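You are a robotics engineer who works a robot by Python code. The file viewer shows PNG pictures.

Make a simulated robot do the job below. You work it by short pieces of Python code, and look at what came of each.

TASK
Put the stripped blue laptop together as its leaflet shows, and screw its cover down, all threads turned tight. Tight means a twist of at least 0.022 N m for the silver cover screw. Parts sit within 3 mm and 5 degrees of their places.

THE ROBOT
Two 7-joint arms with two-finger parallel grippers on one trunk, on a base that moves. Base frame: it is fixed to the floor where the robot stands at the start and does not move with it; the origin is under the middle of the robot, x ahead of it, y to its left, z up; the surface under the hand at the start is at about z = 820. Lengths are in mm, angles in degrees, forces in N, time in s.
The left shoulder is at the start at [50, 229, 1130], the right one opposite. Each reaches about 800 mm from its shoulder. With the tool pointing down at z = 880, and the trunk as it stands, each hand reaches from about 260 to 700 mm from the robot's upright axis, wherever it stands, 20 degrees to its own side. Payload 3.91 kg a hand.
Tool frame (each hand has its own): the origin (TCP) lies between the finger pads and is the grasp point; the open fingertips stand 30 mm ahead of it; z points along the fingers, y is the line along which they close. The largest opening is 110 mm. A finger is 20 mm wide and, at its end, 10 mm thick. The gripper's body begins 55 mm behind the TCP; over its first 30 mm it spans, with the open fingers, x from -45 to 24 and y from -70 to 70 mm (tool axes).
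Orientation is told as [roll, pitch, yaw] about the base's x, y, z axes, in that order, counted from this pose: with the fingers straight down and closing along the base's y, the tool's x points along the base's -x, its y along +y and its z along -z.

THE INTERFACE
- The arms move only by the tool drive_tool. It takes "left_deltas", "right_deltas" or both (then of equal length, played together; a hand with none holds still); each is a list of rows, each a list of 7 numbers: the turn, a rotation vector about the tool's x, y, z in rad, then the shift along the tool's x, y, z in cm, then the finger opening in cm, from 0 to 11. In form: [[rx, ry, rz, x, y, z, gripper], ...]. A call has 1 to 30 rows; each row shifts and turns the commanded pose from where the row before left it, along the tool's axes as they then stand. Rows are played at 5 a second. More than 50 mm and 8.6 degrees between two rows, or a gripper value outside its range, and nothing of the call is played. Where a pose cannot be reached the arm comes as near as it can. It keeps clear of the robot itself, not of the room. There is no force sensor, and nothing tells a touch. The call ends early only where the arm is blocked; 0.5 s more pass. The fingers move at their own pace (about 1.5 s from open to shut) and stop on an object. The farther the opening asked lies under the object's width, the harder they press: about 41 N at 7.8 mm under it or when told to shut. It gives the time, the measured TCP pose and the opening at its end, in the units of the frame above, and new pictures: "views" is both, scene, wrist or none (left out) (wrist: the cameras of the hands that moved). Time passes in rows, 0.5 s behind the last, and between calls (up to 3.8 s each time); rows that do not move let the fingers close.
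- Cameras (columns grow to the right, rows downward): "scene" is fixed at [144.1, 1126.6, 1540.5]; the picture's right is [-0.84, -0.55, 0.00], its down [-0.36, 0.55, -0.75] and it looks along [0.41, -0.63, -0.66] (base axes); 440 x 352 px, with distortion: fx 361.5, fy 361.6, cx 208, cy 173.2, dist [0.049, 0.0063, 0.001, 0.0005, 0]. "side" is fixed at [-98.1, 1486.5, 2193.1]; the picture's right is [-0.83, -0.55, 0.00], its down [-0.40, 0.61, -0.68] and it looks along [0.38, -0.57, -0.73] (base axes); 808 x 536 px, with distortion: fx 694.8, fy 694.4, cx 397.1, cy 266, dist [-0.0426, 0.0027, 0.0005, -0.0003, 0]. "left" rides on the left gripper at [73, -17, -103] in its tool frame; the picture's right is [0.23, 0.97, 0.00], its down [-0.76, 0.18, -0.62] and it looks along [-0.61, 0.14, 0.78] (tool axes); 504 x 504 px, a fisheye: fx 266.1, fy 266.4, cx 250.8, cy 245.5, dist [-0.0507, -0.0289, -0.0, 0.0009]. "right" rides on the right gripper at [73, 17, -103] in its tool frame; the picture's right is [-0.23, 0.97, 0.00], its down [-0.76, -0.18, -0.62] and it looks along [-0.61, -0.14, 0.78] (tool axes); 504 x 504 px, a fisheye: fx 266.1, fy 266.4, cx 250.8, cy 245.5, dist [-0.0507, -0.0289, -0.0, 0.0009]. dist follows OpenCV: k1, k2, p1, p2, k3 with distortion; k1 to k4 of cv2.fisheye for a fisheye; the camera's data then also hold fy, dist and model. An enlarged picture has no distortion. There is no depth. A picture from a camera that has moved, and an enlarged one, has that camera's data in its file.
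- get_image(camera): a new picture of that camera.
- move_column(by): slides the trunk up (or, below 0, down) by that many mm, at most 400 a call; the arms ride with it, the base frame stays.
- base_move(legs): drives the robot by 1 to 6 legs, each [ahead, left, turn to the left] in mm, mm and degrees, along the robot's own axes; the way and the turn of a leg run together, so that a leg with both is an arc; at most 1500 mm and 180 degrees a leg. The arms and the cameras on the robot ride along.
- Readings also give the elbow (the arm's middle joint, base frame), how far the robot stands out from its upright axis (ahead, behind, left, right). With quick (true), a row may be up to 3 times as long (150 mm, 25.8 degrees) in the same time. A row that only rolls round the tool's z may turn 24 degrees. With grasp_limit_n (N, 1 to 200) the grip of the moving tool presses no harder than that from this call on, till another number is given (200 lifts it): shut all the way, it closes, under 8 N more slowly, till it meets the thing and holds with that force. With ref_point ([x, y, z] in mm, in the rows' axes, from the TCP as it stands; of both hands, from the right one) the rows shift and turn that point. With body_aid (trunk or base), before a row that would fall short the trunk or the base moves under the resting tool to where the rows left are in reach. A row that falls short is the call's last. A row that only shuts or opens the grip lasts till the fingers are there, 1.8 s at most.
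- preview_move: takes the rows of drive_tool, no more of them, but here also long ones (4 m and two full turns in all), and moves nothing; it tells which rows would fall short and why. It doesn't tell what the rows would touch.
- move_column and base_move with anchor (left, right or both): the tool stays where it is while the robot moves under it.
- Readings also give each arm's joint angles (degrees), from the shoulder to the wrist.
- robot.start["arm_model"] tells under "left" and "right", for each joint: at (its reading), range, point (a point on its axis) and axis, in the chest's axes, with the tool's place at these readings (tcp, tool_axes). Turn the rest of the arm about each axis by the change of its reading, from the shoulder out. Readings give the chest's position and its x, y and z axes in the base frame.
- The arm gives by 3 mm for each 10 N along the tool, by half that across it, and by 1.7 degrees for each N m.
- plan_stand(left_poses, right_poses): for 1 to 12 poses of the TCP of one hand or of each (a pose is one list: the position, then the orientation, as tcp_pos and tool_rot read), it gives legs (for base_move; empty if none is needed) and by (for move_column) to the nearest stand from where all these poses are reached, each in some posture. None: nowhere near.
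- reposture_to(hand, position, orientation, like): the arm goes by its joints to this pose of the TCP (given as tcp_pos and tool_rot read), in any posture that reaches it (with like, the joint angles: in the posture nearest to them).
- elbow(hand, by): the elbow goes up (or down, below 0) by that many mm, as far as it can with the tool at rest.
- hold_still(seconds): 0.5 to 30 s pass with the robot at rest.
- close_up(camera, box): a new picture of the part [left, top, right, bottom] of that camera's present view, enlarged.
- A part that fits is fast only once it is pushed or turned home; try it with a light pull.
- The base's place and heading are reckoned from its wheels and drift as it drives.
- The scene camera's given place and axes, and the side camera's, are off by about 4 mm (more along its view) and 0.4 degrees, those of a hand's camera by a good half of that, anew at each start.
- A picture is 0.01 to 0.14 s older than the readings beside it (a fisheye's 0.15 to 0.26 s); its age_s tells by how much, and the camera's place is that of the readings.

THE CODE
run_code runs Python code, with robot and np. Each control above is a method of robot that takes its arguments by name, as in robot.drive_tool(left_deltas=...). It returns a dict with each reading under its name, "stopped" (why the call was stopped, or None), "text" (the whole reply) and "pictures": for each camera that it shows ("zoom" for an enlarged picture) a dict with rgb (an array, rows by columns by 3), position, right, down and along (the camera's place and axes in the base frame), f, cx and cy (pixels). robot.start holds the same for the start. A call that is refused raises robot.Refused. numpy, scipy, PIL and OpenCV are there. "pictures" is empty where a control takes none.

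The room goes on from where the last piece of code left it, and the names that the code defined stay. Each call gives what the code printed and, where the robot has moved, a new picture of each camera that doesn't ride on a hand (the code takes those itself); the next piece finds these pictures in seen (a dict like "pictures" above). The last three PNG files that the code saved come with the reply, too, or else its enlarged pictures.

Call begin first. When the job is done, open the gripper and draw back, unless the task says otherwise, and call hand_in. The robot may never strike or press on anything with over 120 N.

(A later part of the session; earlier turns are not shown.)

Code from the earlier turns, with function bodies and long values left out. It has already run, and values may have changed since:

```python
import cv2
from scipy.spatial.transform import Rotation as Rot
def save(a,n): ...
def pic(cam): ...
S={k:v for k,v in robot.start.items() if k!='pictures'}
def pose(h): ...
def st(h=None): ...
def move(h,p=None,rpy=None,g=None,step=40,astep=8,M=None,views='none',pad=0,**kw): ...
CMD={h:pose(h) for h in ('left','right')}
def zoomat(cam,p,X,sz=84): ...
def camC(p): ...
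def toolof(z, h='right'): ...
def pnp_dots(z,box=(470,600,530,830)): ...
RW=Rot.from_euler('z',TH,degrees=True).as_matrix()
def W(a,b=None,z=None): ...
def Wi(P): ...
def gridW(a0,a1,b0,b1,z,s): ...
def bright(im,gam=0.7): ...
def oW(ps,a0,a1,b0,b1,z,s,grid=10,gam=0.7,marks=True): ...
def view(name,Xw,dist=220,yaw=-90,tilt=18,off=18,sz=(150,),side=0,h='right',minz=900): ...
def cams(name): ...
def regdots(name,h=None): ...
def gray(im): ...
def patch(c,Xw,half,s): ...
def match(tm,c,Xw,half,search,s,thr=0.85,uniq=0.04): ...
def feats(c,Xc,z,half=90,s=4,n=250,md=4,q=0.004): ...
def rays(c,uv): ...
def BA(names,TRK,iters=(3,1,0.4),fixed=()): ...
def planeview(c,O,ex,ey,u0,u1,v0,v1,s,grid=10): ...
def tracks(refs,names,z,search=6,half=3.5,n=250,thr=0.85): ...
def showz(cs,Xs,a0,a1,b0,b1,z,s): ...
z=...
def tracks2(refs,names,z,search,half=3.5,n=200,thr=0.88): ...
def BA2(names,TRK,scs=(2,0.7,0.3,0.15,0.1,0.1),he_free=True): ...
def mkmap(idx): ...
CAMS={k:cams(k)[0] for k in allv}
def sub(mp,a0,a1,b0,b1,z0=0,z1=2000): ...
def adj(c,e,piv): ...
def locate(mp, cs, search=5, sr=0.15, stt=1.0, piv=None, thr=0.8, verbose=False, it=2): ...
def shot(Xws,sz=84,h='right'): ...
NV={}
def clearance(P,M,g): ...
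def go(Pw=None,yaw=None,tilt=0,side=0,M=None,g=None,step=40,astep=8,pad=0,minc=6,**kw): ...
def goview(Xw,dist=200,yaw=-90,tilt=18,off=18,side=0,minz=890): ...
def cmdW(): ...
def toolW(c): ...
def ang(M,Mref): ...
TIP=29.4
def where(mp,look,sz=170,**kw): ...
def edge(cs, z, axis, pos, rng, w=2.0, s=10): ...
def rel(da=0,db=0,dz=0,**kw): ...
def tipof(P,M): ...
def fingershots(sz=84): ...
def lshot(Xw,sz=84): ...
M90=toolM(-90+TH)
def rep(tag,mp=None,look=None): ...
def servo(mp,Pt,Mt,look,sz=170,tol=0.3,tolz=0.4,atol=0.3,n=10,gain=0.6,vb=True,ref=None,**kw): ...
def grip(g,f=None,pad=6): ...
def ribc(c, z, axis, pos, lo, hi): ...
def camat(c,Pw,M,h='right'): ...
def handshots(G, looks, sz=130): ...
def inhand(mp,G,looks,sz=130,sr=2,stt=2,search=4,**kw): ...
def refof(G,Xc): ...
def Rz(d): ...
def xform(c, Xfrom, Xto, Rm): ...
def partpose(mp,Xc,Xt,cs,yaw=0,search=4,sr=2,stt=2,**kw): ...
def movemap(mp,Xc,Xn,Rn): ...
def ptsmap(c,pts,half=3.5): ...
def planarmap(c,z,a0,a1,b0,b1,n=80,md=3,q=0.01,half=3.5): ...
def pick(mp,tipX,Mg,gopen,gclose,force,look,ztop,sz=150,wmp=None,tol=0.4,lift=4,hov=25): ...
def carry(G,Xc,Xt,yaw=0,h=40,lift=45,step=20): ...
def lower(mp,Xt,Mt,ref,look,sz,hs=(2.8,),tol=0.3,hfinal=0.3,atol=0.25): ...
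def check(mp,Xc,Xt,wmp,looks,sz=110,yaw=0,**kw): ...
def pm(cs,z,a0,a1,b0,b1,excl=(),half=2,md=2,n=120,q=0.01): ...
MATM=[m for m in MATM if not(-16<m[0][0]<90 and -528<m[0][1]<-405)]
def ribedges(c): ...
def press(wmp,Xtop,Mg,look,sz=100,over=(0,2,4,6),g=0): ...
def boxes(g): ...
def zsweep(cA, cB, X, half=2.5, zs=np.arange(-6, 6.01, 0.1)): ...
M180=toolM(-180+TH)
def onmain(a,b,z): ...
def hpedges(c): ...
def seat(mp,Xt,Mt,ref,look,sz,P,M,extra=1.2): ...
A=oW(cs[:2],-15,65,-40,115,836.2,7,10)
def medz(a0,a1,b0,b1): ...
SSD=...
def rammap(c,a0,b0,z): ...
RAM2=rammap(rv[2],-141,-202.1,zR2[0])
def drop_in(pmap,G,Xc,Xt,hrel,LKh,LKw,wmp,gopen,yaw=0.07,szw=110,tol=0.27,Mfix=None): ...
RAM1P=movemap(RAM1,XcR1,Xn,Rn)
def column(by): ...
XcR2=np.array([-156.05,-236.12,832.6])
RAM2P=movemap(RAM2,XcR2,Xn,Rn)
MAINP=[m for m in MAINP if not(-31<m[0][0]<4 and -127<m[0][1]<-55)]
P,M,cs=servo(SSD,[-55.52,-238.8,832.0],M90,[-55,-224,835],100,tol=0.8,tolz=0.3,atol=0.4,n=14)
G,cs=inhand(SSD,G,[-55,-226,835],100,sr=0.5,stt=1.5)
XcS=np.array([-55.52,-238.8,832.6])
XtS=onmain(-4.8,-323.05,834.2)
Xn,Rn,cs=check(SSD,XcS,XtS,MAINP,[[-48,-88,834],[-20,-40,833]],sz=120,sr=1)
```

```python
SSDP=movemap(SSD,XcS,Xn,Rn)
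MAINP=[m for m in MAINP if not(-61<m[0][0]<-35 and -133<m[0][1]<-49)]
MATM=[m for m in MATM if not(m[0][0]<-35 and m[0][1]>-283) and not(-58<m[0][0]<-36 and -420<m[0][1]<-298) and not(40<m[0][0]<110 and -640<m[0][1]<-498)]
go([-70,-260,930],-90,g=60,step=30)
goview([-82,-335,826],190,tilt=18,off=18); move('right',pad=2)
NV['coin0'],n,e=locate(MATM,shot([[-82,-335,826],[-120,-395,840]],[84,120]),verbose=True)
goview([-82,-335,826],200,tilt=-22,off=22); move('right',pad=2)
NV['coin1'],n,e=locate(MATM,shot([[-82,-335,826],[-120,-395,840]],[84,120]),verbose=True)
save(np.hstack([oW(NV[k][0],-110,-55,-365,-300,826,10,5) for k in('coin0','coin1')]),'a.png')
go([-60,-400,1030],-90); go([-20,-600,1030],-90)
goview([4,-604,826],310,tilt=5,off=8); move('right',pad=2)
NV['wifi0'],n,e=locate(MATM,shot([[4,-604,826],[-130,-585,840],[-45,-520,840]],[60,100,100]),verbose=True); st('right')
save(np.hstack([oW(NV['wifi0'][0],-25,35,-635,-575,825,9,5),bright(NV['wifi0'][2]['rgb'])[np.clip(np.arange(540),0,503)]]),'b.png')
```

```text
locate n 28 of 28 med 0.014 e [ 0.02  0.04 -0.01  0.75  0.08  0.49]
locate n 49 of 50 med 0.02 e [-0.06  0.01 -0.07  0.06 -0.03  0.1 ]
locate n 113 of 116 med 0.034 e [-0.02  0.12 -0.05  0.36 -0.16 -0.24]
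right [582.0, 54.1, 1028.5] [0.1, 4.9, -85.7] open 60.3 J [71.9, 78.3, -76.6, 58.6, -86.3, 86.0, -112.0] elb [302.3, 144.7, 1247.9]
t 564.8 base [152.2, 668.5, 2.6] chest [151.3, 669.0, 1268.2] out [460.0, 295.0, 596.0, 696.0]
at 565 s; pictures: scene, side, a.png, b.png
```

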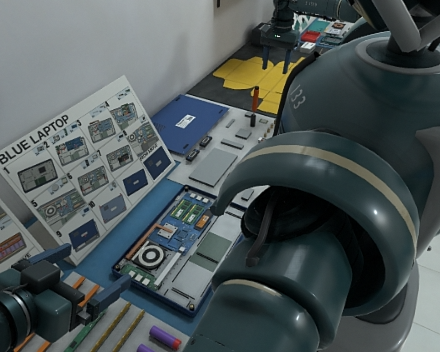

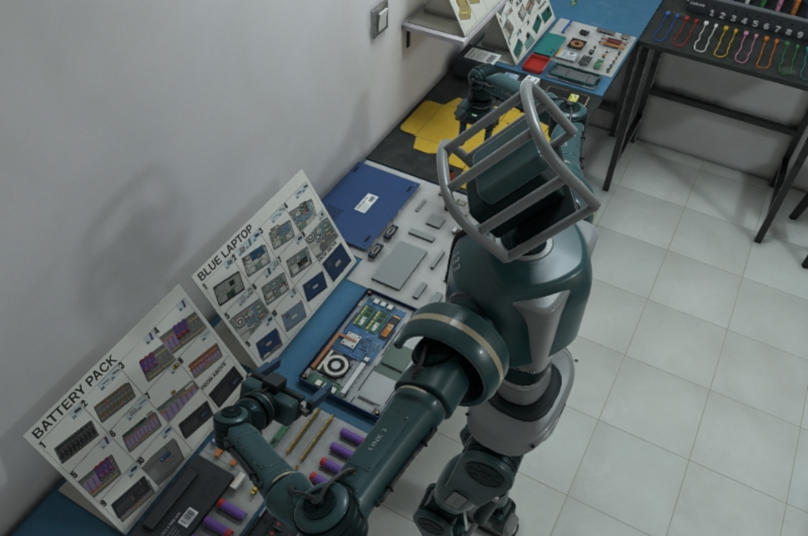

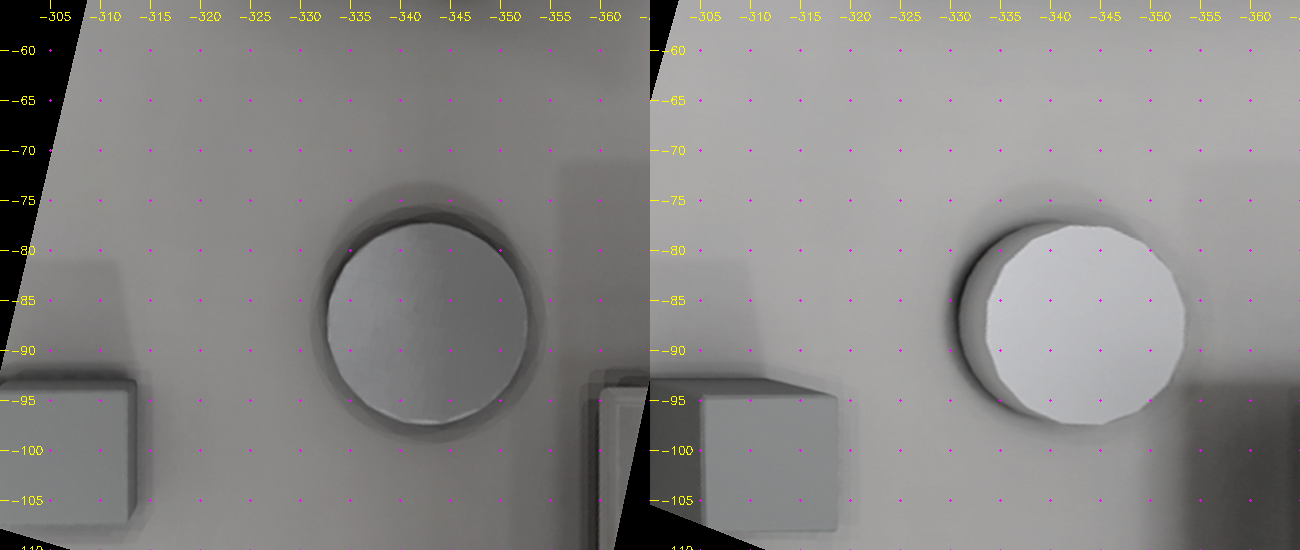

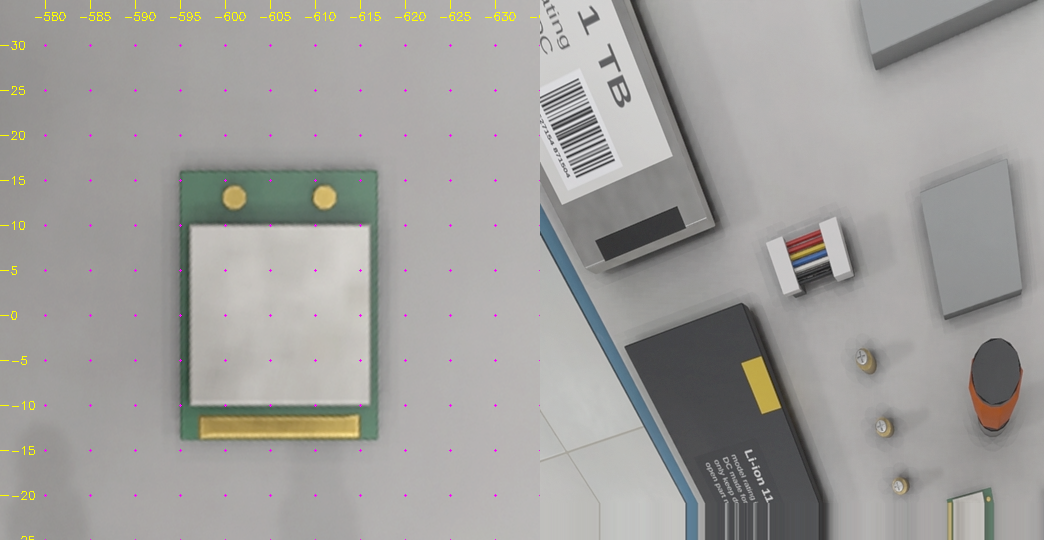

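```python
go([-60,-500,1030],-90); go([-87,-343,1000],-90,g=28); go([-87,-343,900],step=30)
LK=[[-120,-385,840]]
G=pick(MATM,[-87.3,-342.6,824.9],M90,28,14,8,LK,826.9,sz=120,tol=0.5)
cs=handshots(G,[[-87.3,-342.6,827]],84)
A=oW(cs,-105,-69,-361,-324,826.9,14,5); cv2.circle(A,(int((-324+342.6)*14),int((-69+87.3)*14)),140,(255,0,0),1)
save(np.hstack([A,bright(cs[0]['rgb'])]),'a.png'); print(tipof(*G))
```

```text
servo  -> d [ 1.12 -0.15 -1.71] da [ 0.32  0.24 -0.26] n 19 
servo [ 0.6  0.2 -1. ] -> d [-0.34 -0.16 -0.1 ] da [-0.16 -0.09  0.26] n 7 
Traceback (most recent call last):
  File "code67", line 4, in <module>
    G=pick(MATM,[-87.3,-342.6,824.9],M90,28,14,8,LK,826.9,sz=120,tol=0.5)
  File "code38", line 20, in pick
    P,M,cs=servo(wmp,tipX,Mg,look,sz,tol=tol,tolz=0.35)
           ~~~~~^^^^^^^^^^^^^^^^^^^^^^^^^^^^^^^^^^^^^^^
  File "code31", line 5, in servo
    P,M,cs,k=where(mp,look,sz,**kw); d=Pt-(P+RW.T@M@ref); da=ang(Mt,M); log.append(str(d.round(1)))
             ~~~~~^^^^^^^^^^^^^^^^^
  File "code28", line 4, in where
    cs,n,e=locate(mp,shot(look,sz),**kw); assert n>=4,('few matches',n)
                                                 ^^^^
AssertionError: ('few matches', 3)
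at 574 s; pictures: scene, side, 1826_zoom.png, 1828_zoom.png, 1831_zoom.png
```

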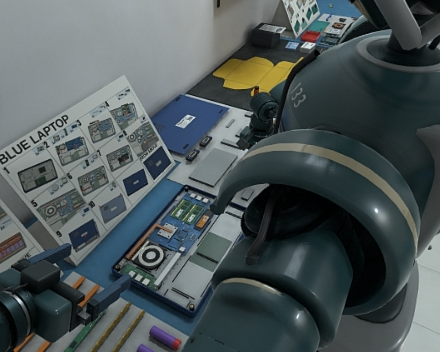

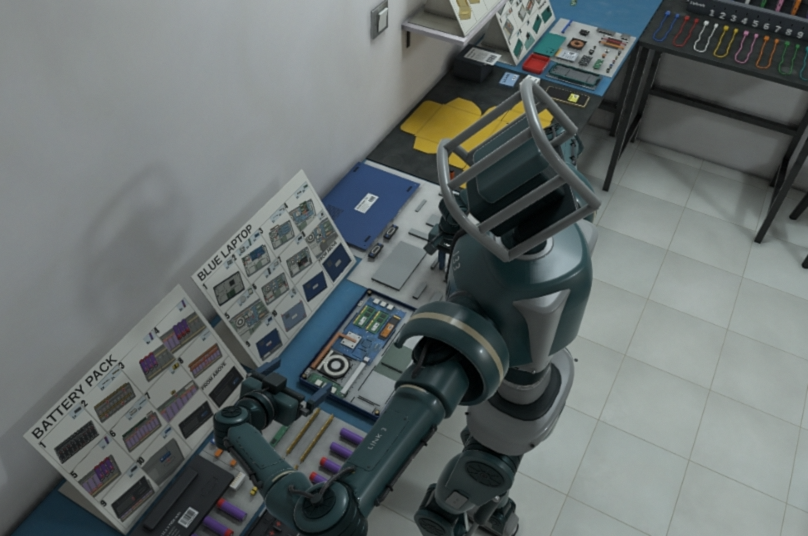

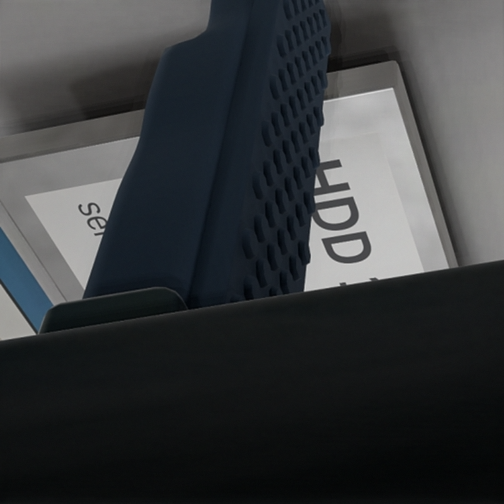

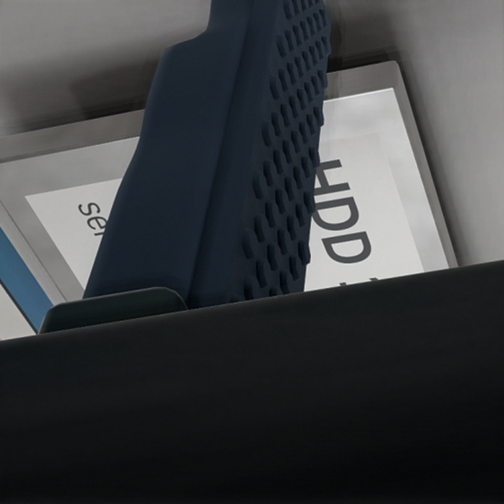

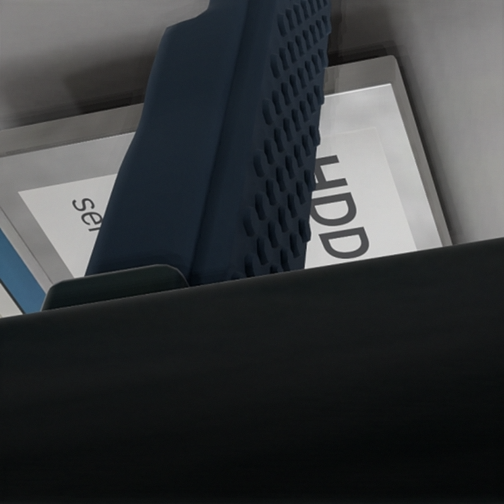

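```python
G=(np.array([-87.3,-342.6,824.9+TIP]),M90.copy())
def coinview(G,z=826.9,c0=(-87.3,-342.6)):
    cs=handshots(G,[[c0[0],c0[1],827]],84)
    A=oW(cs,c0[0]-18,c0[0]+18,c0[1]-18,c0[1]+18,z,14,5); cv2.circle(A,(252,252),140,(255,0,0),1); return A
A=coinview(G); print(Wi(pose('right')[0])-[0,0,TIP],cmdW()-[0,0,TIP])
print(grip(14,8,pad=10)); B=coinview(G)
rel(dz=4,step=1,pad=3); C=coinview(G); print(S['right_opening'])
save(np.hstack([A,B,C]),'a.png')
```

```text
[ -86.165 -341.867  826.   ] [ -86.876 -342.568  824.104]
19.2
19.2
at 578 s; pictures: scene, side, a.png
```

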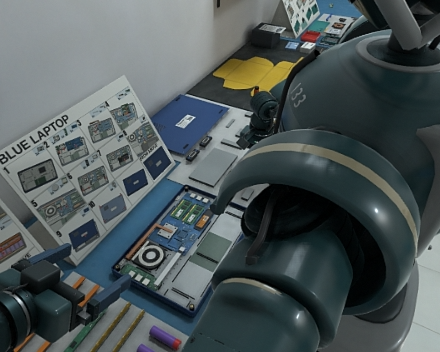

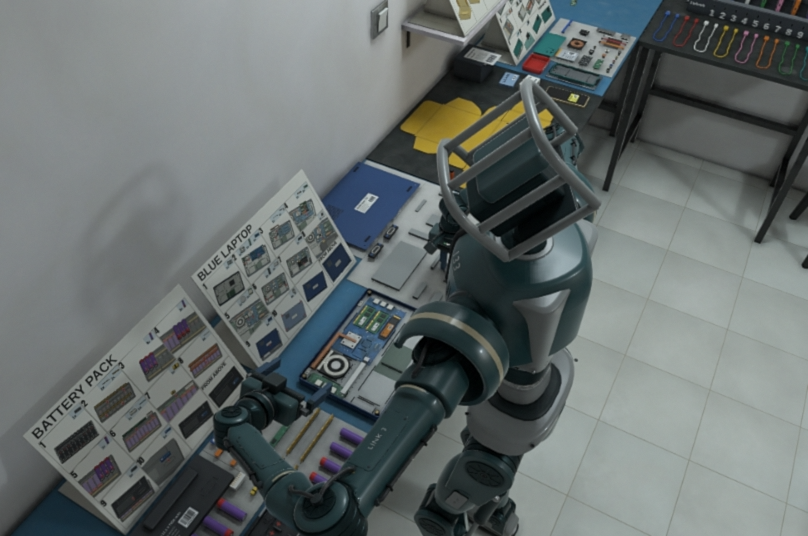

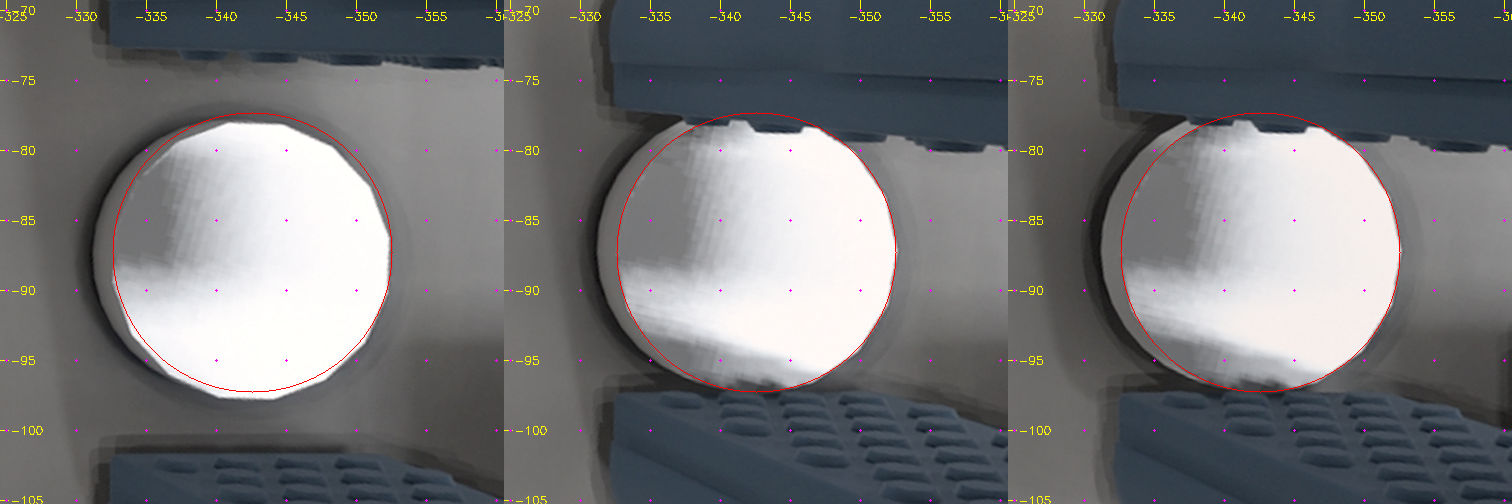

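```python
rel(dz=50,step=8); go([-45,120,1020],step=25,pad=4)
pl=pic('left'); tp,tM=pose('right')
z1=zoomat('left',pl,tp+tM@[0,0,28],84)
save(np.hstack([planeview(z1,tp+tM[:,0]*10,tM[:,1],tM[:,2],-28,22,15,42,16,2),coinview(G)[:432]]),'a.png'); print(Wi(z1['position']),Wi(tp))
```

```text
[ -64.551  394.577 1048.2  ] [ -46.234  120.561 1020.6  ]
at 585 s; pictures: scene, side, a.png
```

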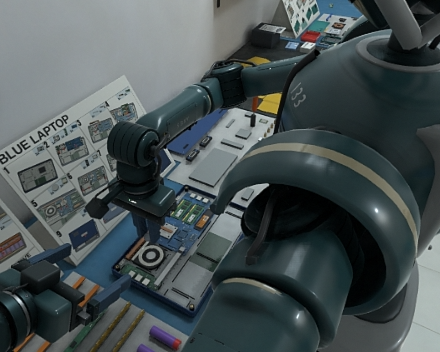

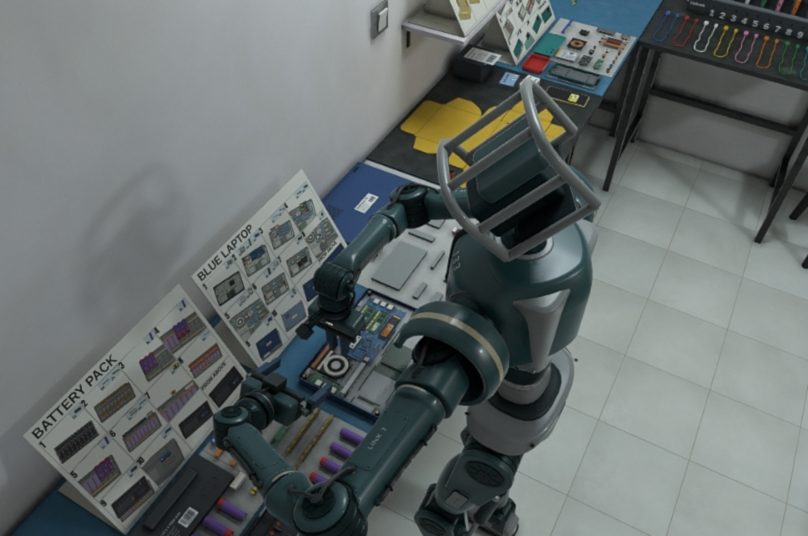

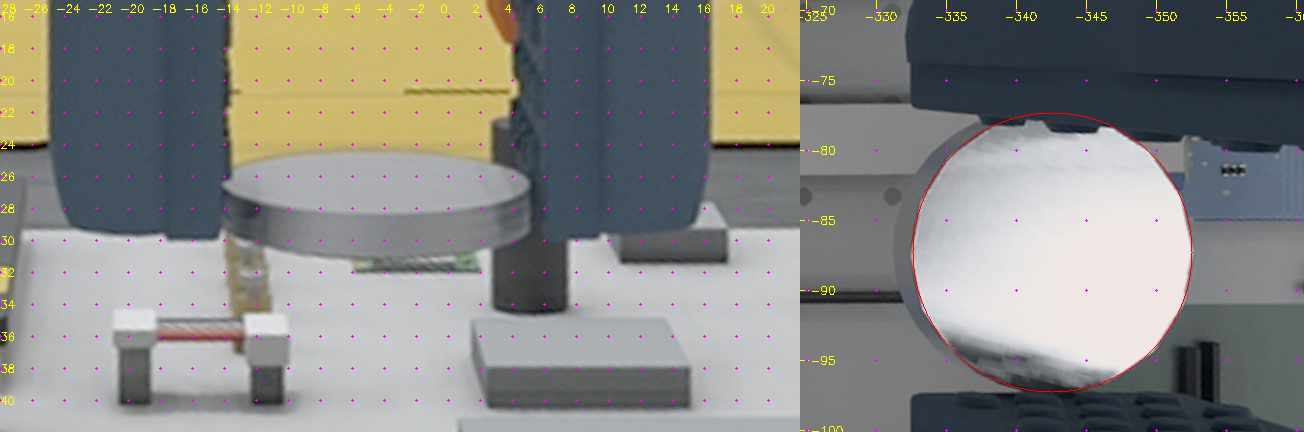

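```python
XcC=np.array([-87.3,-342.6,823.8]); XtC=onmain(18.3,-253.0,834.2); print(XtC)
go([-25,-21,960],-135,step=25)
ref,Mt=carry(G,XcC,XtC,yaw=-90,lift=0,h=22)
LK2=[[-25,-70,834],[-25,20,834]]
WMB=MAINP+RAM1P+RAM2P+SSDP
P,M,cs,k=where(WMB,LK2,110,verbose=True)
P,M,cs=lower(WMB,XtC,Mt,ref,LK2,110,hs=(2.5,),tol=0.3,hfinal=0.9,atol=0.5)
save(np.hstack([coinview(G),bright(cs[1]['rgb'])]),'a.png')
```

```text
[-24.848 -21.092 832.939]
locate n 91 of 103 med 0.029 e [-0.22 -0.05  0.03  0.02 -0.31 -0.21]
servo [ 1.9 -0.6  0. ] -> d [-0.23 -0.67 -0.11] da [-0.11 -0.11  0.06] n 92 
servo [ 0.2 -0.5 -2.1] [ 0.1 -0.4 -0.3] [-0.3  0.3 -0.3] [-0.4  0.4 -0.3] [ 0.4  1.  -0.3] [ 0.2 -0.6  0.8] [ 0.1 -0.4  0.7] [-0.4  0.6 -0.3] -> d [-0.02 -0.29 -0.29] da [-0.09  0.05  0.04] n 83 
final off [-0.08  0.21  0.68] [ 0.09 -0.01 -0.02]
at 602 s; pictures: scene, side, a.png
```

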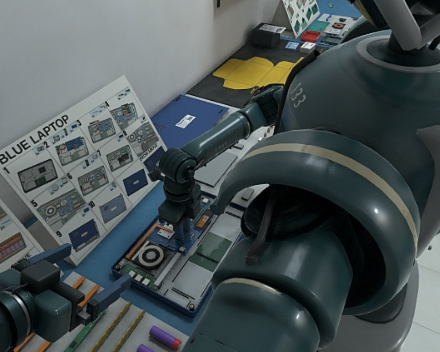

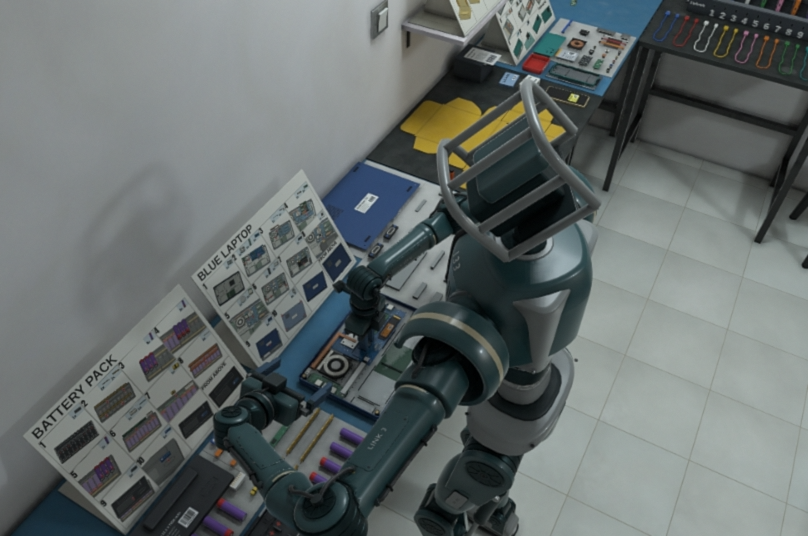

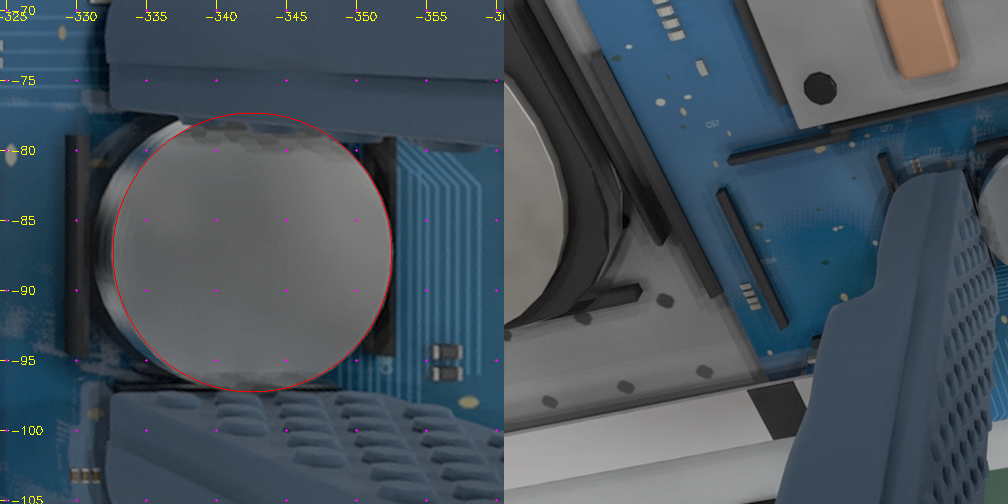

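```python
grip(24); rel(dz=40,step=6,pad=4)
cs,n,e=locate(WMB,shot([[-25,-21,836],[-25,-70,834]],[84,110]),verbose=True)
A=oW(cs[0],-43,-7,-39,-3,836.1,14,5); cv2.circle(A,(int((-3-XtC[1])*14),int((-7-XtC[0])*14)),140,(255,0,0),1)
w0=NV['wifi0'][0]
for X in [[13.1,-601,825],[13.1,-611,825],[10,-596,825],[-10,-616,825],[16.1,-617,825],[-13.8,-617,825],[-11.2,-597.2,825]]: print(zsweep(w0,CAMS['o5'],X,half=2,zs=np.arange(-3,4,0.1)))
print([edge(w0,824.6,0,a,(-614,-598),0.8) for a in(16.1,-13.8)],[edge(w0,824.6,1,b,(10.5,15.5),0.8) for b in(-595,-617)])
go([-50,-250,1000],step=35); go([-40,-500,1030]); go([-30,-606,1030],g=34); go([-16,-606,900],step=15,pad=4,minc=3); st('right')
print(clearance(*CMD['right'],34))
c=shot([1,-606,825],84)
save(np.hstack([A,bright(c[0]['rgb']),bright(pic('right')['rgb'])]),'a.png'); save(np.hstack([lshot([0,-590,920],84),np.pad(bright(zoomat('scene',pic('scene'),W(0,-590,900),74)['rgb']),((0,153),(0,0),(0,0)))]),'b.png')
```

```text
locate n 101 of 106 med 0.029 e [-0.02 -0.17  0.08  0.21  0.34  0.42]
(array([  13.1 , -600.96,  825.8 ]), np.float64(0.79))
(array([  13.1 , -610.94,  825.8 ]), np.float64(0.77))
(array([  10.01, -595.97,  825.9 ]), np.float64(0.84))
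(array([ -10.07, -616.09,  824.1 ]), np.float64(0.58))
(array([  16.11, -617.1 ,  824.  ]), np.float64(0.93))
(array([ -13.87, -617.08,  824.2 ]), np.float64(0.97))
(array([ -11.11, -597.16,  826.1 ]), np.float64(0.78))
[np.float64(16.18), np.float64(-13.56)] [np.float64(-594.91), np.float64(-616.99)]
right [565.4, 97.7, 903.5] [0.1, -0.5, -176.1] open 33.8 J [46.4, 76.5, -68.8, 68.9, -91.4, 67.0, -10.5] elb [295.1, 148.4, 1209.3]
t 613.7 base [152.2, 668.5, 2.6] chest [150.6, 668.6, 1268.2] out [490.0, 295.0, 596.0, 646.0]
{'driver': np.float64(4.4609259185474315), 'leaf': 999}
at 614 s; pictures: scene, side, a.png, b.png
```

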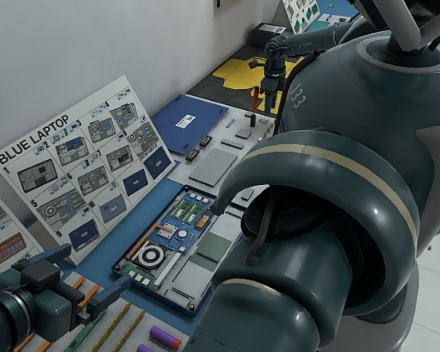

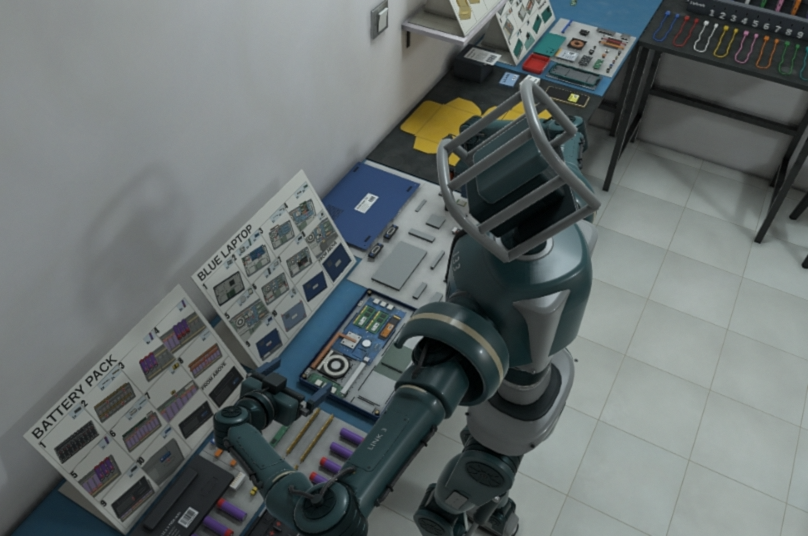

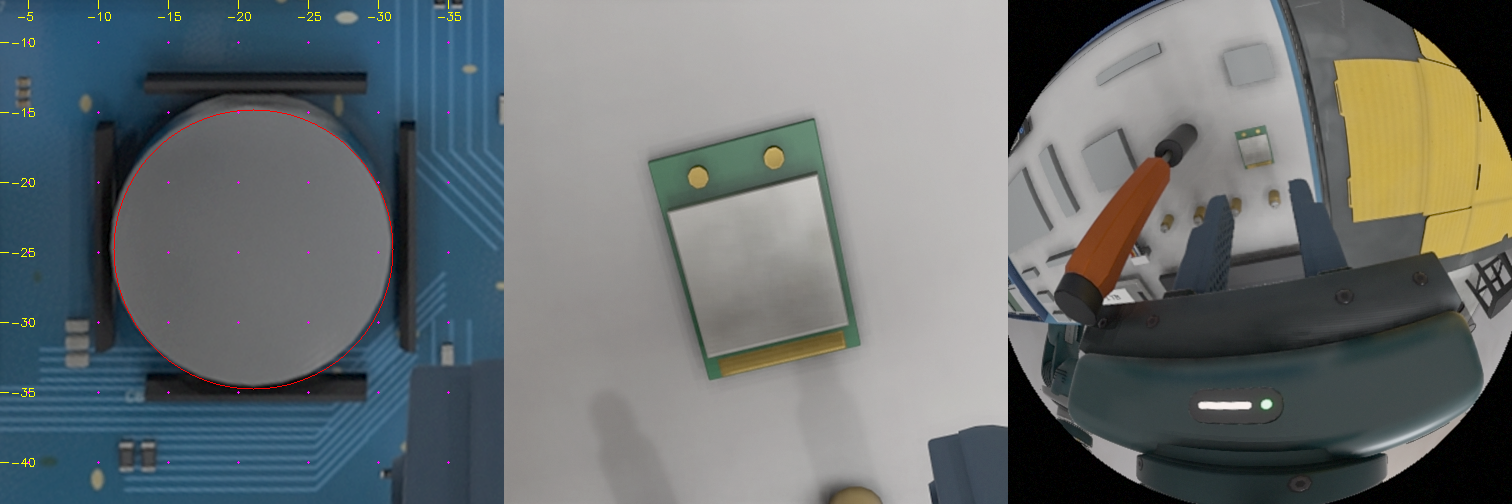

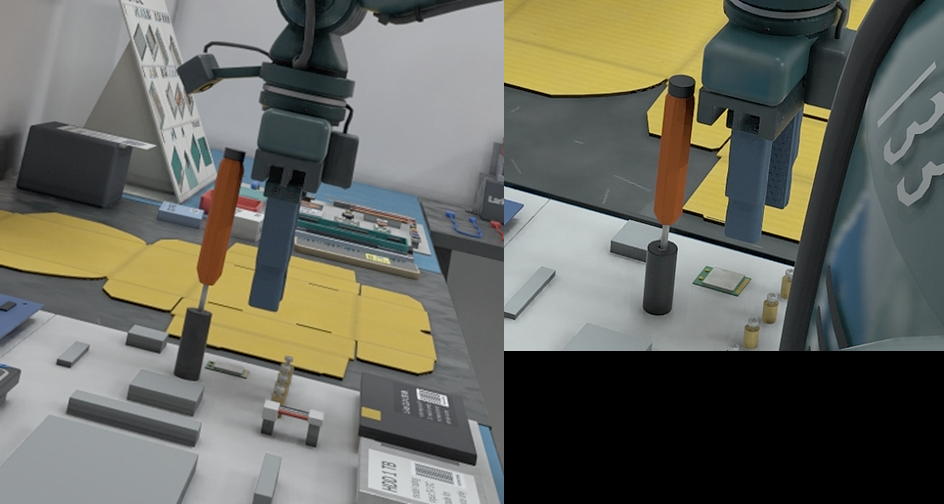

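```python
WIFI=ptsmap(w0,[[13.1,-600.96,825.8],[13.1,-610.94,825.8],[16.15,-617.05,824.2],[16.15,-594.95,824.2],[-13.7,-617.05,824.2],[-13.7,-594.95,824.2],[10,-595.97,825.9],[10,-616,825.9],[-10,-616,825.9],[-10,-596,825.9]],2)
LK=[3,-606,825]
P,M,cs,k=where(WIFI,LK,84,thr=0.7,verbose=True); print(tipof(P,M))
go(cmdW()+np.array([-14.5,-606,835])-tipof(P,M),step=8,pad=3,minc=2)
def servo(mp,Pt,Mt,look,sz=170,tol=0.3,tolz=0.4,atol=0.3,n=10,gain=0.6,vb=True,ref=None,**kw):
    Pt=np.array(Pt,float); ref=np.array([0,0,TIP]) if ref is None else np.array(ref,float); log=[]; tol=np.ones(2)*tol; ok=False
    for i in range(n+1):
        P,M,cs,k=where(mp,look,sz,**kw); d=Pt-(P+RW.T@M@ref); da=ang(Mt,M); log.append(str(d.round(1)))
        ok=(np.abs(d[:2])<tol).all() and abs(d[2])<tolz and np.abs(da).max()<atol
        if ok or i==n: break
        assert np.abs(d).max()<7 and np.abs(da).max()<4,(d,da)
        g=gain if i<3 else 0.4
        dd=d*g+(1-g)*np.sign(d)*np.maximum(0,np.abs(d)-0.8)
        M0=CMD['right'][1]; Mn=Rot.from_rotvec(np.radians(RW@(da*0.4+0.6*np.sign(da)*np.maximum(0,np.abs(da)-0.25)))).as_matrix()@M0
        go(cmdW()+dd+RW.T@(M0-Mn)@ref,M=Mn,pad=3,minc=0)
    if vb: print('servo',i,'steps -> d',d.round(2),'da',da.round(2),'n',k,'' if ok else 'NOT CONVERGED')
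    return P,M,cs
P,M,cs=servo(WIFI,[-14.5,-606,828],M180,LK,84,tol=0.6,tolz=0.6,atol=0.2,thr=0.7)
z=tipof(P,M)[2]
for dz in [-(z-824.2),-0.8,-0.8]:
    rel(dz=dz,step=2,pad=3,minc=0); P,M,cs,k=where(WIFI,LK,84,thr=0.7); print(tipof(P,M).round(2),ang(M,M180).round(2),k)
save(np.hstack([bright(cs[0]['rgb']),lshot([0,-590,900],84)]),'a.png')
```

```text
locate n 9 of 10 med 0.086 e [-0.03  0.05 -0.02 -0.83 -0.49 -0.18]
[ -15.969 -605.401  872.577]
Traceback (most recent call last):
  File "code72", line 5, in <module>
    go(cmdW()+np.array([-14.5,-606,835])-tipof(P,M),step=8,pad=3,minc=2)
    ~~^^^^^^^^^^^^^^^^^^^^^^^^^^^^^^^^^^^^^^^^^^^^^^^^^^^^^^^^^^^^^^^^^^
  File "code27", line 19, in go
    c=clearance(p0+t*(P-p0),M0@Rot.from_rotvec(rv*t).as_matrix(),gg); assert min(c.values())>minc,(t,c)
                                                                             ^^^^^^^^^^^^^^^^^^^^
AssertionError: (np.float64(0.75), {'driver': np.float64(0.9745153620670663), 'leaf': 999})
at 614 s; pictures: 1937_zoom.png
```

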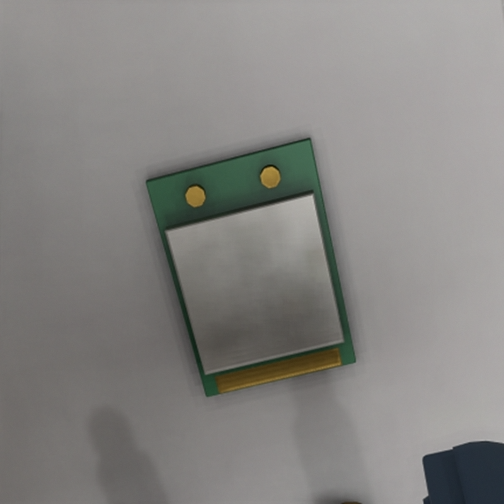

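```python
def boxes(g): 
    return [((-10,10),(g/2,g/2+16),(-55,30)),((-10,10),(-g/2-16,-g/2),(-55,30)),((-25,25),(-72,72),(-115,-55)),((-46,-25),(-24,24),(-100,-55)),((-38,38),(-20,20),(-230,-115)),((-20,20),(-38,38),(-230,-115)),((-30,30),(-30,30),(-230,-115)),((25,90),(-5,36),(-128,-92))]
go(cmdW()+np.array([-14.5,-606,835])-tipof(P,M),step=8,pad=3,minc=2)
def servo(mp,Pt,Mt,look,sz=170,tol=0.3,tolz=0.4,atol=0.3,n=10,gain=0.6,vb=True,ref=None,**kw):
    Pt=np.array(Pt,float); ref=np.array([0,0,TIP]) if ref is None else np.array(ref,float); log=[]; tol=np.ones(2)*tol; ok=False
    for i in range(n+1):
        P,M,cs,k=where(mp,look,sz,**kw); d=Pt-(P+RW.T@M@ref); da=ang(Mt,M); log.append(str(d.round(1)))
        ok=(np.abs(d[:2])<tol).all() and abs(d[2])<tolz and np.abs(da).max()<atol
        if ok or i==n: break
        assert np.abs(d).max()<7 and np.abs(da).max()<4,(d,da)
        g=gain if i<3 else 0.4
        dd=d*g+(1-g)*np.sign(d)*np.maximum(0,np.abs(d)-0.8)
        M0=CMD['right'][1]; Mn=Rot.from_rotvec(np.radians(RW@(da*0.4+0.6*np.sign(da)*np.maximum(0,np.abs(da)-0.25)))).as_matrix()@M0
        go(cmdW()+dd+RW.T@(M0-Mn)@ref,M=Mn,pad=3,minc=0)
    if vb: print('servo',i,'steps -> d',d.round(2),'da',da.round(2),'n',k,'' if ok else 'NOT CONVERGED')
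    return P,M,cs
P,M,cs=servo(WIFI,[-14.5,-606,828],M180,LK,84,tol=0.6,tolz=0.6,atol=0.2,thr=0.7)
z=tipof(P,M)[2]
for dz in [-(z-824.2),-0.8,-0.8]:
    rel(dz=dz,step=2,pad=3,minc=0); P,M,cs,k=where(WIFI,LK,84,thr=0.7); print(tipof(P,M).round(2),ang(M,M180).round(2),k,(Wi(pose('right')[0])[2]-TIP).round(1))
save(np.hstack([bright(cs[0]['rgb']),lshot([0,-590,900],84)]),'a.png')
```

```text
Traceback (most recent call last):
  File "code73", line 18, in <module>
    P,M,cs=servo(WIFI,[-14.5,-606,828],M180,LK,84,tol=0.6,tolz=0.6,atol=0.2,thr=0.7)
           ~~~~~^^^^^^^^^^^^^^^^^^^^^^^^^^^^^^^^^^^^^^^^^^^^^^^^^^^^^^^^^^^^^^^^^^^^
  File "code73", line 11, in servo
    assert np.abs(d).max()<7 and np.abs(da).max()<4,(d,da)
           ^^^^^^^^^^^^^^^^^^^^^^^^^^^^^^^^^^^^^^^^
AssertionError: (array([ 0.441, -0.425, -7.628]), array([ 0.03 , -0.311,  0.113]))
at 615 s; pictures: scene, side, 1941_zoom.png
```

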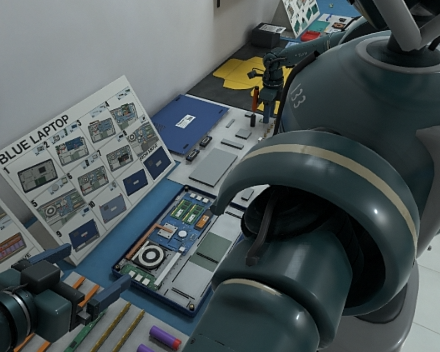

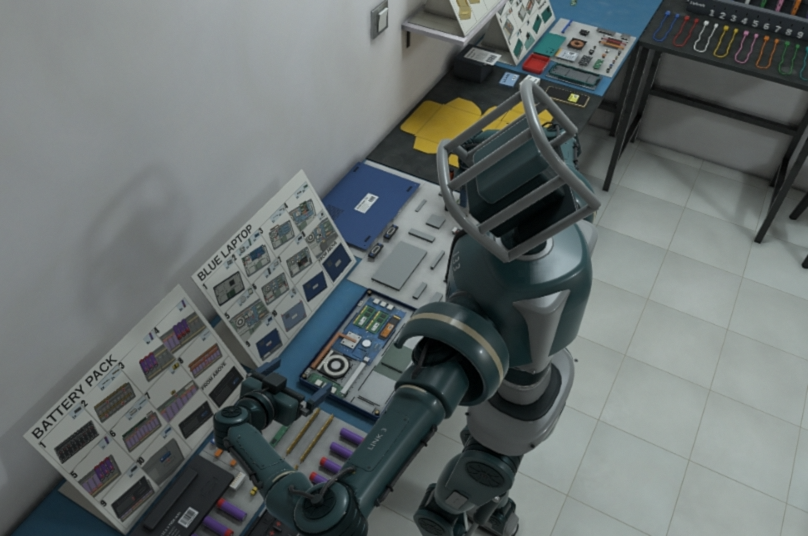

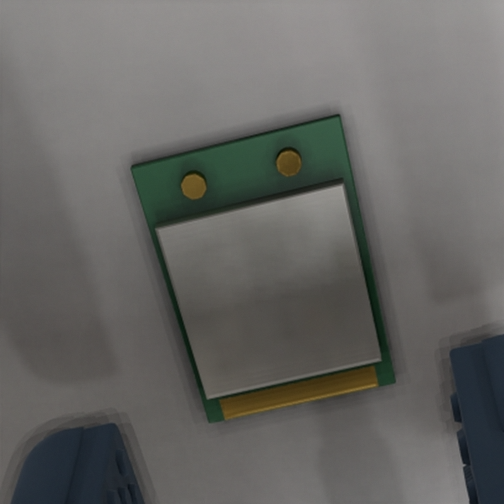

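```python
rel(dz=-7,step=3,pad=3,minc=0,g=28)
P,M,cs=servo(WIFI,[-14.5,-606,828],M180,LK,84,tol=0.6,tolz=0.6,atol=0.2,thr=0.7)
z=tipof(P,M)[2]
for dz in [-(z-824.2),-0.8,-0.8]:
    rel(dz=dz,step=2,pad=3,minc=0); P,M,cs,k=where(WIFI,LK,84,thr=0.7); print(tipof(P,M).round(2),ang(M,M180).round(2),k,(Wi(pose('right')[0])[2]-TIP).round(1))
save(np.hstack([bright(cs[0]['rgb']),lshot([0,-590,900],84)]),'a.png')
```

```text
servo 10 steps -> d [-0.24 -0.39 -0.18] da [-0.22  0.1   0.06] n 6 NOT CONVERGED
[ -14.62 -605.18  825.06] [ 0.29 -0.09 -0.15] 6 825.3
[ -14.62 -605.18  823.86] [ 0.21 -0.09 -0.07] 7 825.2
[ -14.64 -605.06  822.84] [ 0.18 -0.16 -0.09] 7 824.8
at 629 s; pictures: scene, side, a.png
```

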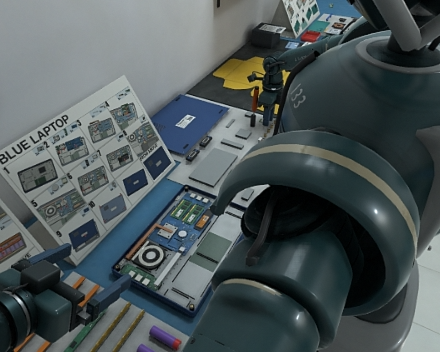

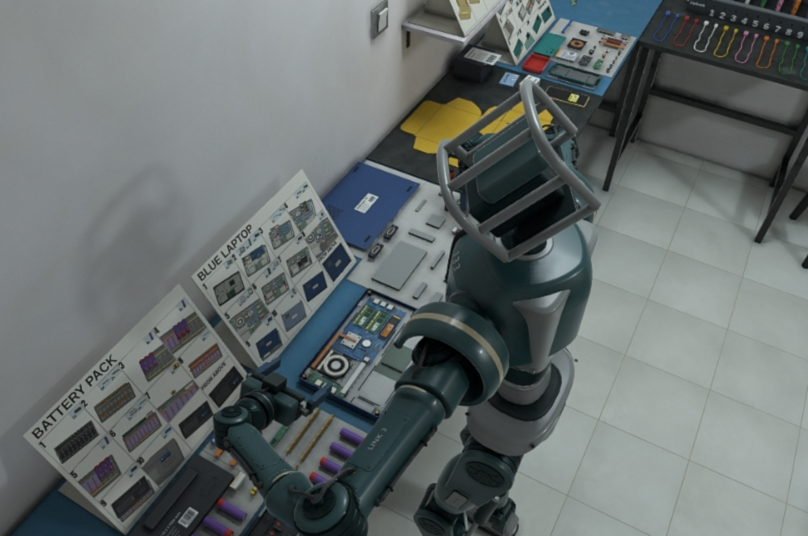

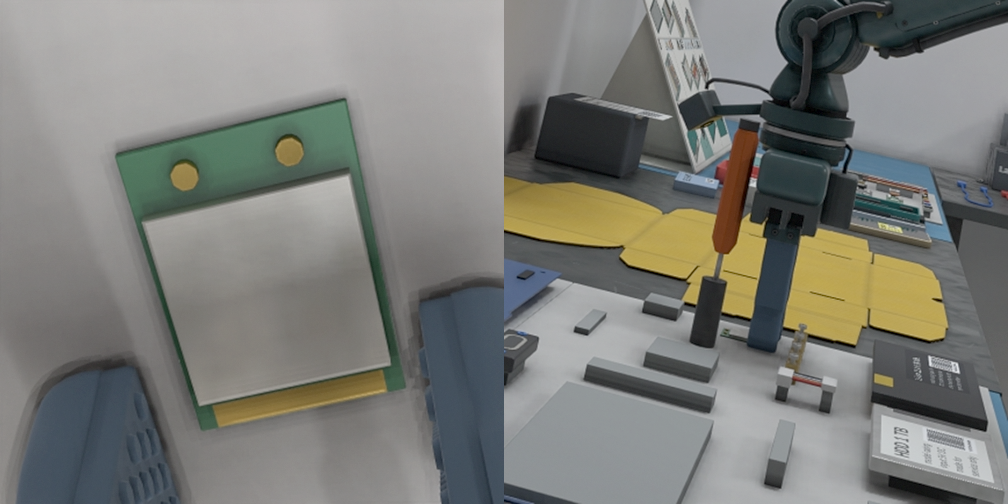

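```python
WF2=ptsmap(cs[0],[m[0] for m in WIFI],2)
for dz in [-0.7,-0.7,-0.7]:
    rel(dz=dz,pad=3,minc=0); P,M,cs,k=where(WF2,LK,84,thr=0.7,stt=3,sr=0.15); print(tipof(P,M).round(2),ang(M,M180).round(2),k,(Wi(pose('right')[0])[2]-TIP).round(1),(cmdW()[2]-TIP).round(1))
save(bright(cs[0]['rgb']),'a.png')
```

```text
[ -14.63 -605.04  822.86] [ 0.19 -0.14 -0.12] 10 824.8 819.4
[ -14.6  -605.11  822.77] [ 0.09 -0.12 -0.14] 10 824.7 818.7
[ -14.62 -605.11  822.71] [ 0.13 -0.08 -0.16] 10 824.7 818.0
at 632 s; pictures: scene, side, a.png
```

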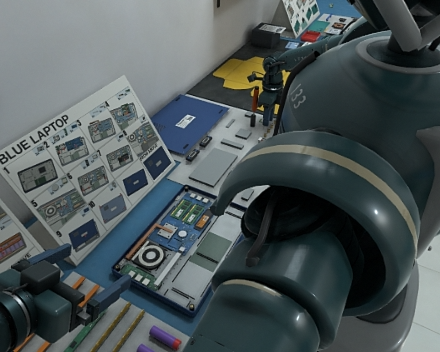

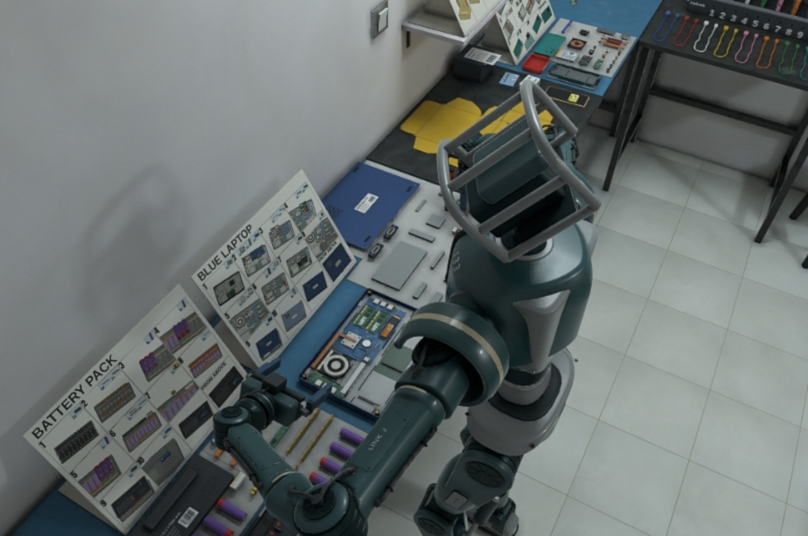

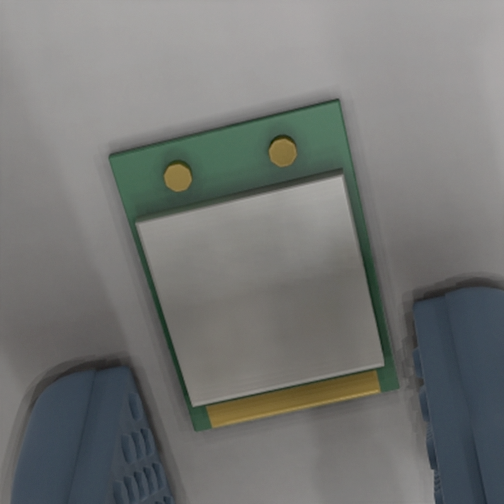

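```python
rel(dz=1.4,pad=3,minc=0); P,M,cs,k=where(WF2,LK,84,thr=0.7,stt=3); print(tipof(P,M).round(2))
print(grip(17,7,pad=12)); G=(P,M)
G,cs=inhand(WF2,G,LK,84,sr=0.5,stt=1,thr=0.7)
rel(dz=4,step=1,pad=3,minc=0)
G2,cs=inhand(WF2,G,LK,84,sr=1,stt=2,thr=0.7)
save(bright(cs[0]['rgb']),'a.png')
```

```text
[ -14.63 -605.09  822.72]
21.4
in hand: tip [ -15.09 -606.    822.3 ] ang [0.04 0.06 0.73] n 8 open 21.4
in hand: tip [ -15.2  -606.02  822.27] ang [-0.05  0.39  0.04] n 6 open 21.4
at 637 s; pictures: scene, side, a.png
```

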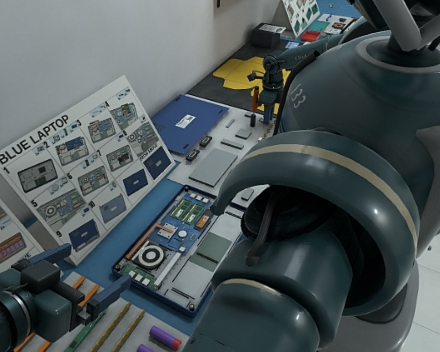

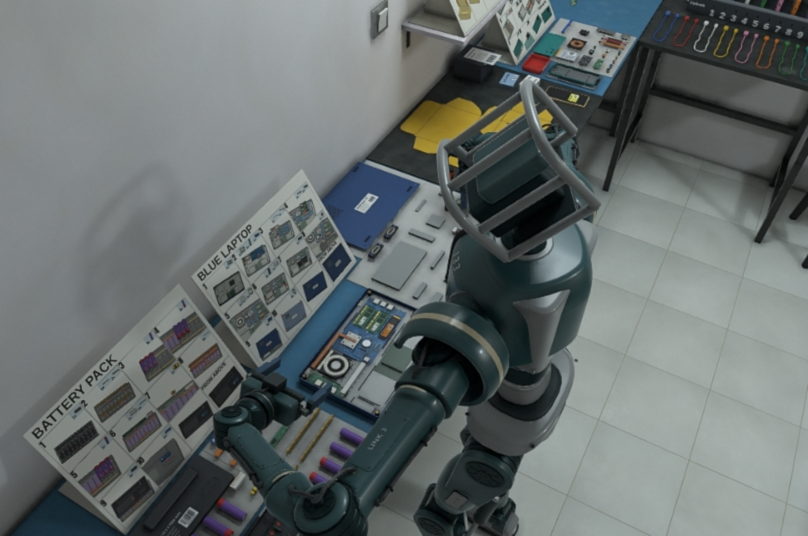

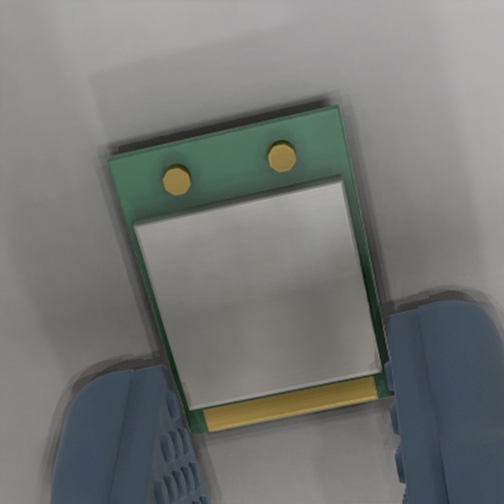

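```python
G=G2
rel(dz=20,step=4,minc=0); rel(da=-4,dz=40,step=10,minc=0); go([-20,-606,1020],step=20,minc=2); go([20,-300,1020],step=25); go([20,-300,832.6+TIP+6],step=15,pad=4)
G2,cs=inhand(WF2,G,LK,84,sr=1,stt=2,thr=0.6)
zr=[]
for i in range(7):
    rel(dz=-1.3,pad=3); zr.append((round(cmdW()[2]-TIP,1),round(Wi(pose('right')[0])[2]-TIP,1)))
    if zr[-1][1]-zr[-1][0]>np.mean([b-a for a,b in zr[:3]])+1.3 and i>2: break
print(zr)
G2,cs=inhand(WF2,G,LK,84,sr=1,stt=2,thr=0.6)
save(np.hstack([bright(cs[0]['rgb']),lshot([30,-300,840],84)]),'a.png')
```

```text
in hand: tip [ -15.25 -606.1   822.52] ang [0.01 0.51 0.24] n 7 open 21.4
[(np.float64(837.3), np.float64(840.1)), (np.float64(836.0), np.float64(838.9)), (np.float64(834.7), np.float64(837.5)), (np.float64(833.4), np.float64(836.5)), (np.float64(832.1), np.float64(834.0)), (np.float64(830.8), np.float64(833.3)), (np.float64(829.5), np.float64(832.5))]
in hand: tip [ -15.39 -606.14  822.23] ang [-0.36  0.64  0.31] n 9 open 21.4
at 654 s; pictures: scene, side, a.png
```

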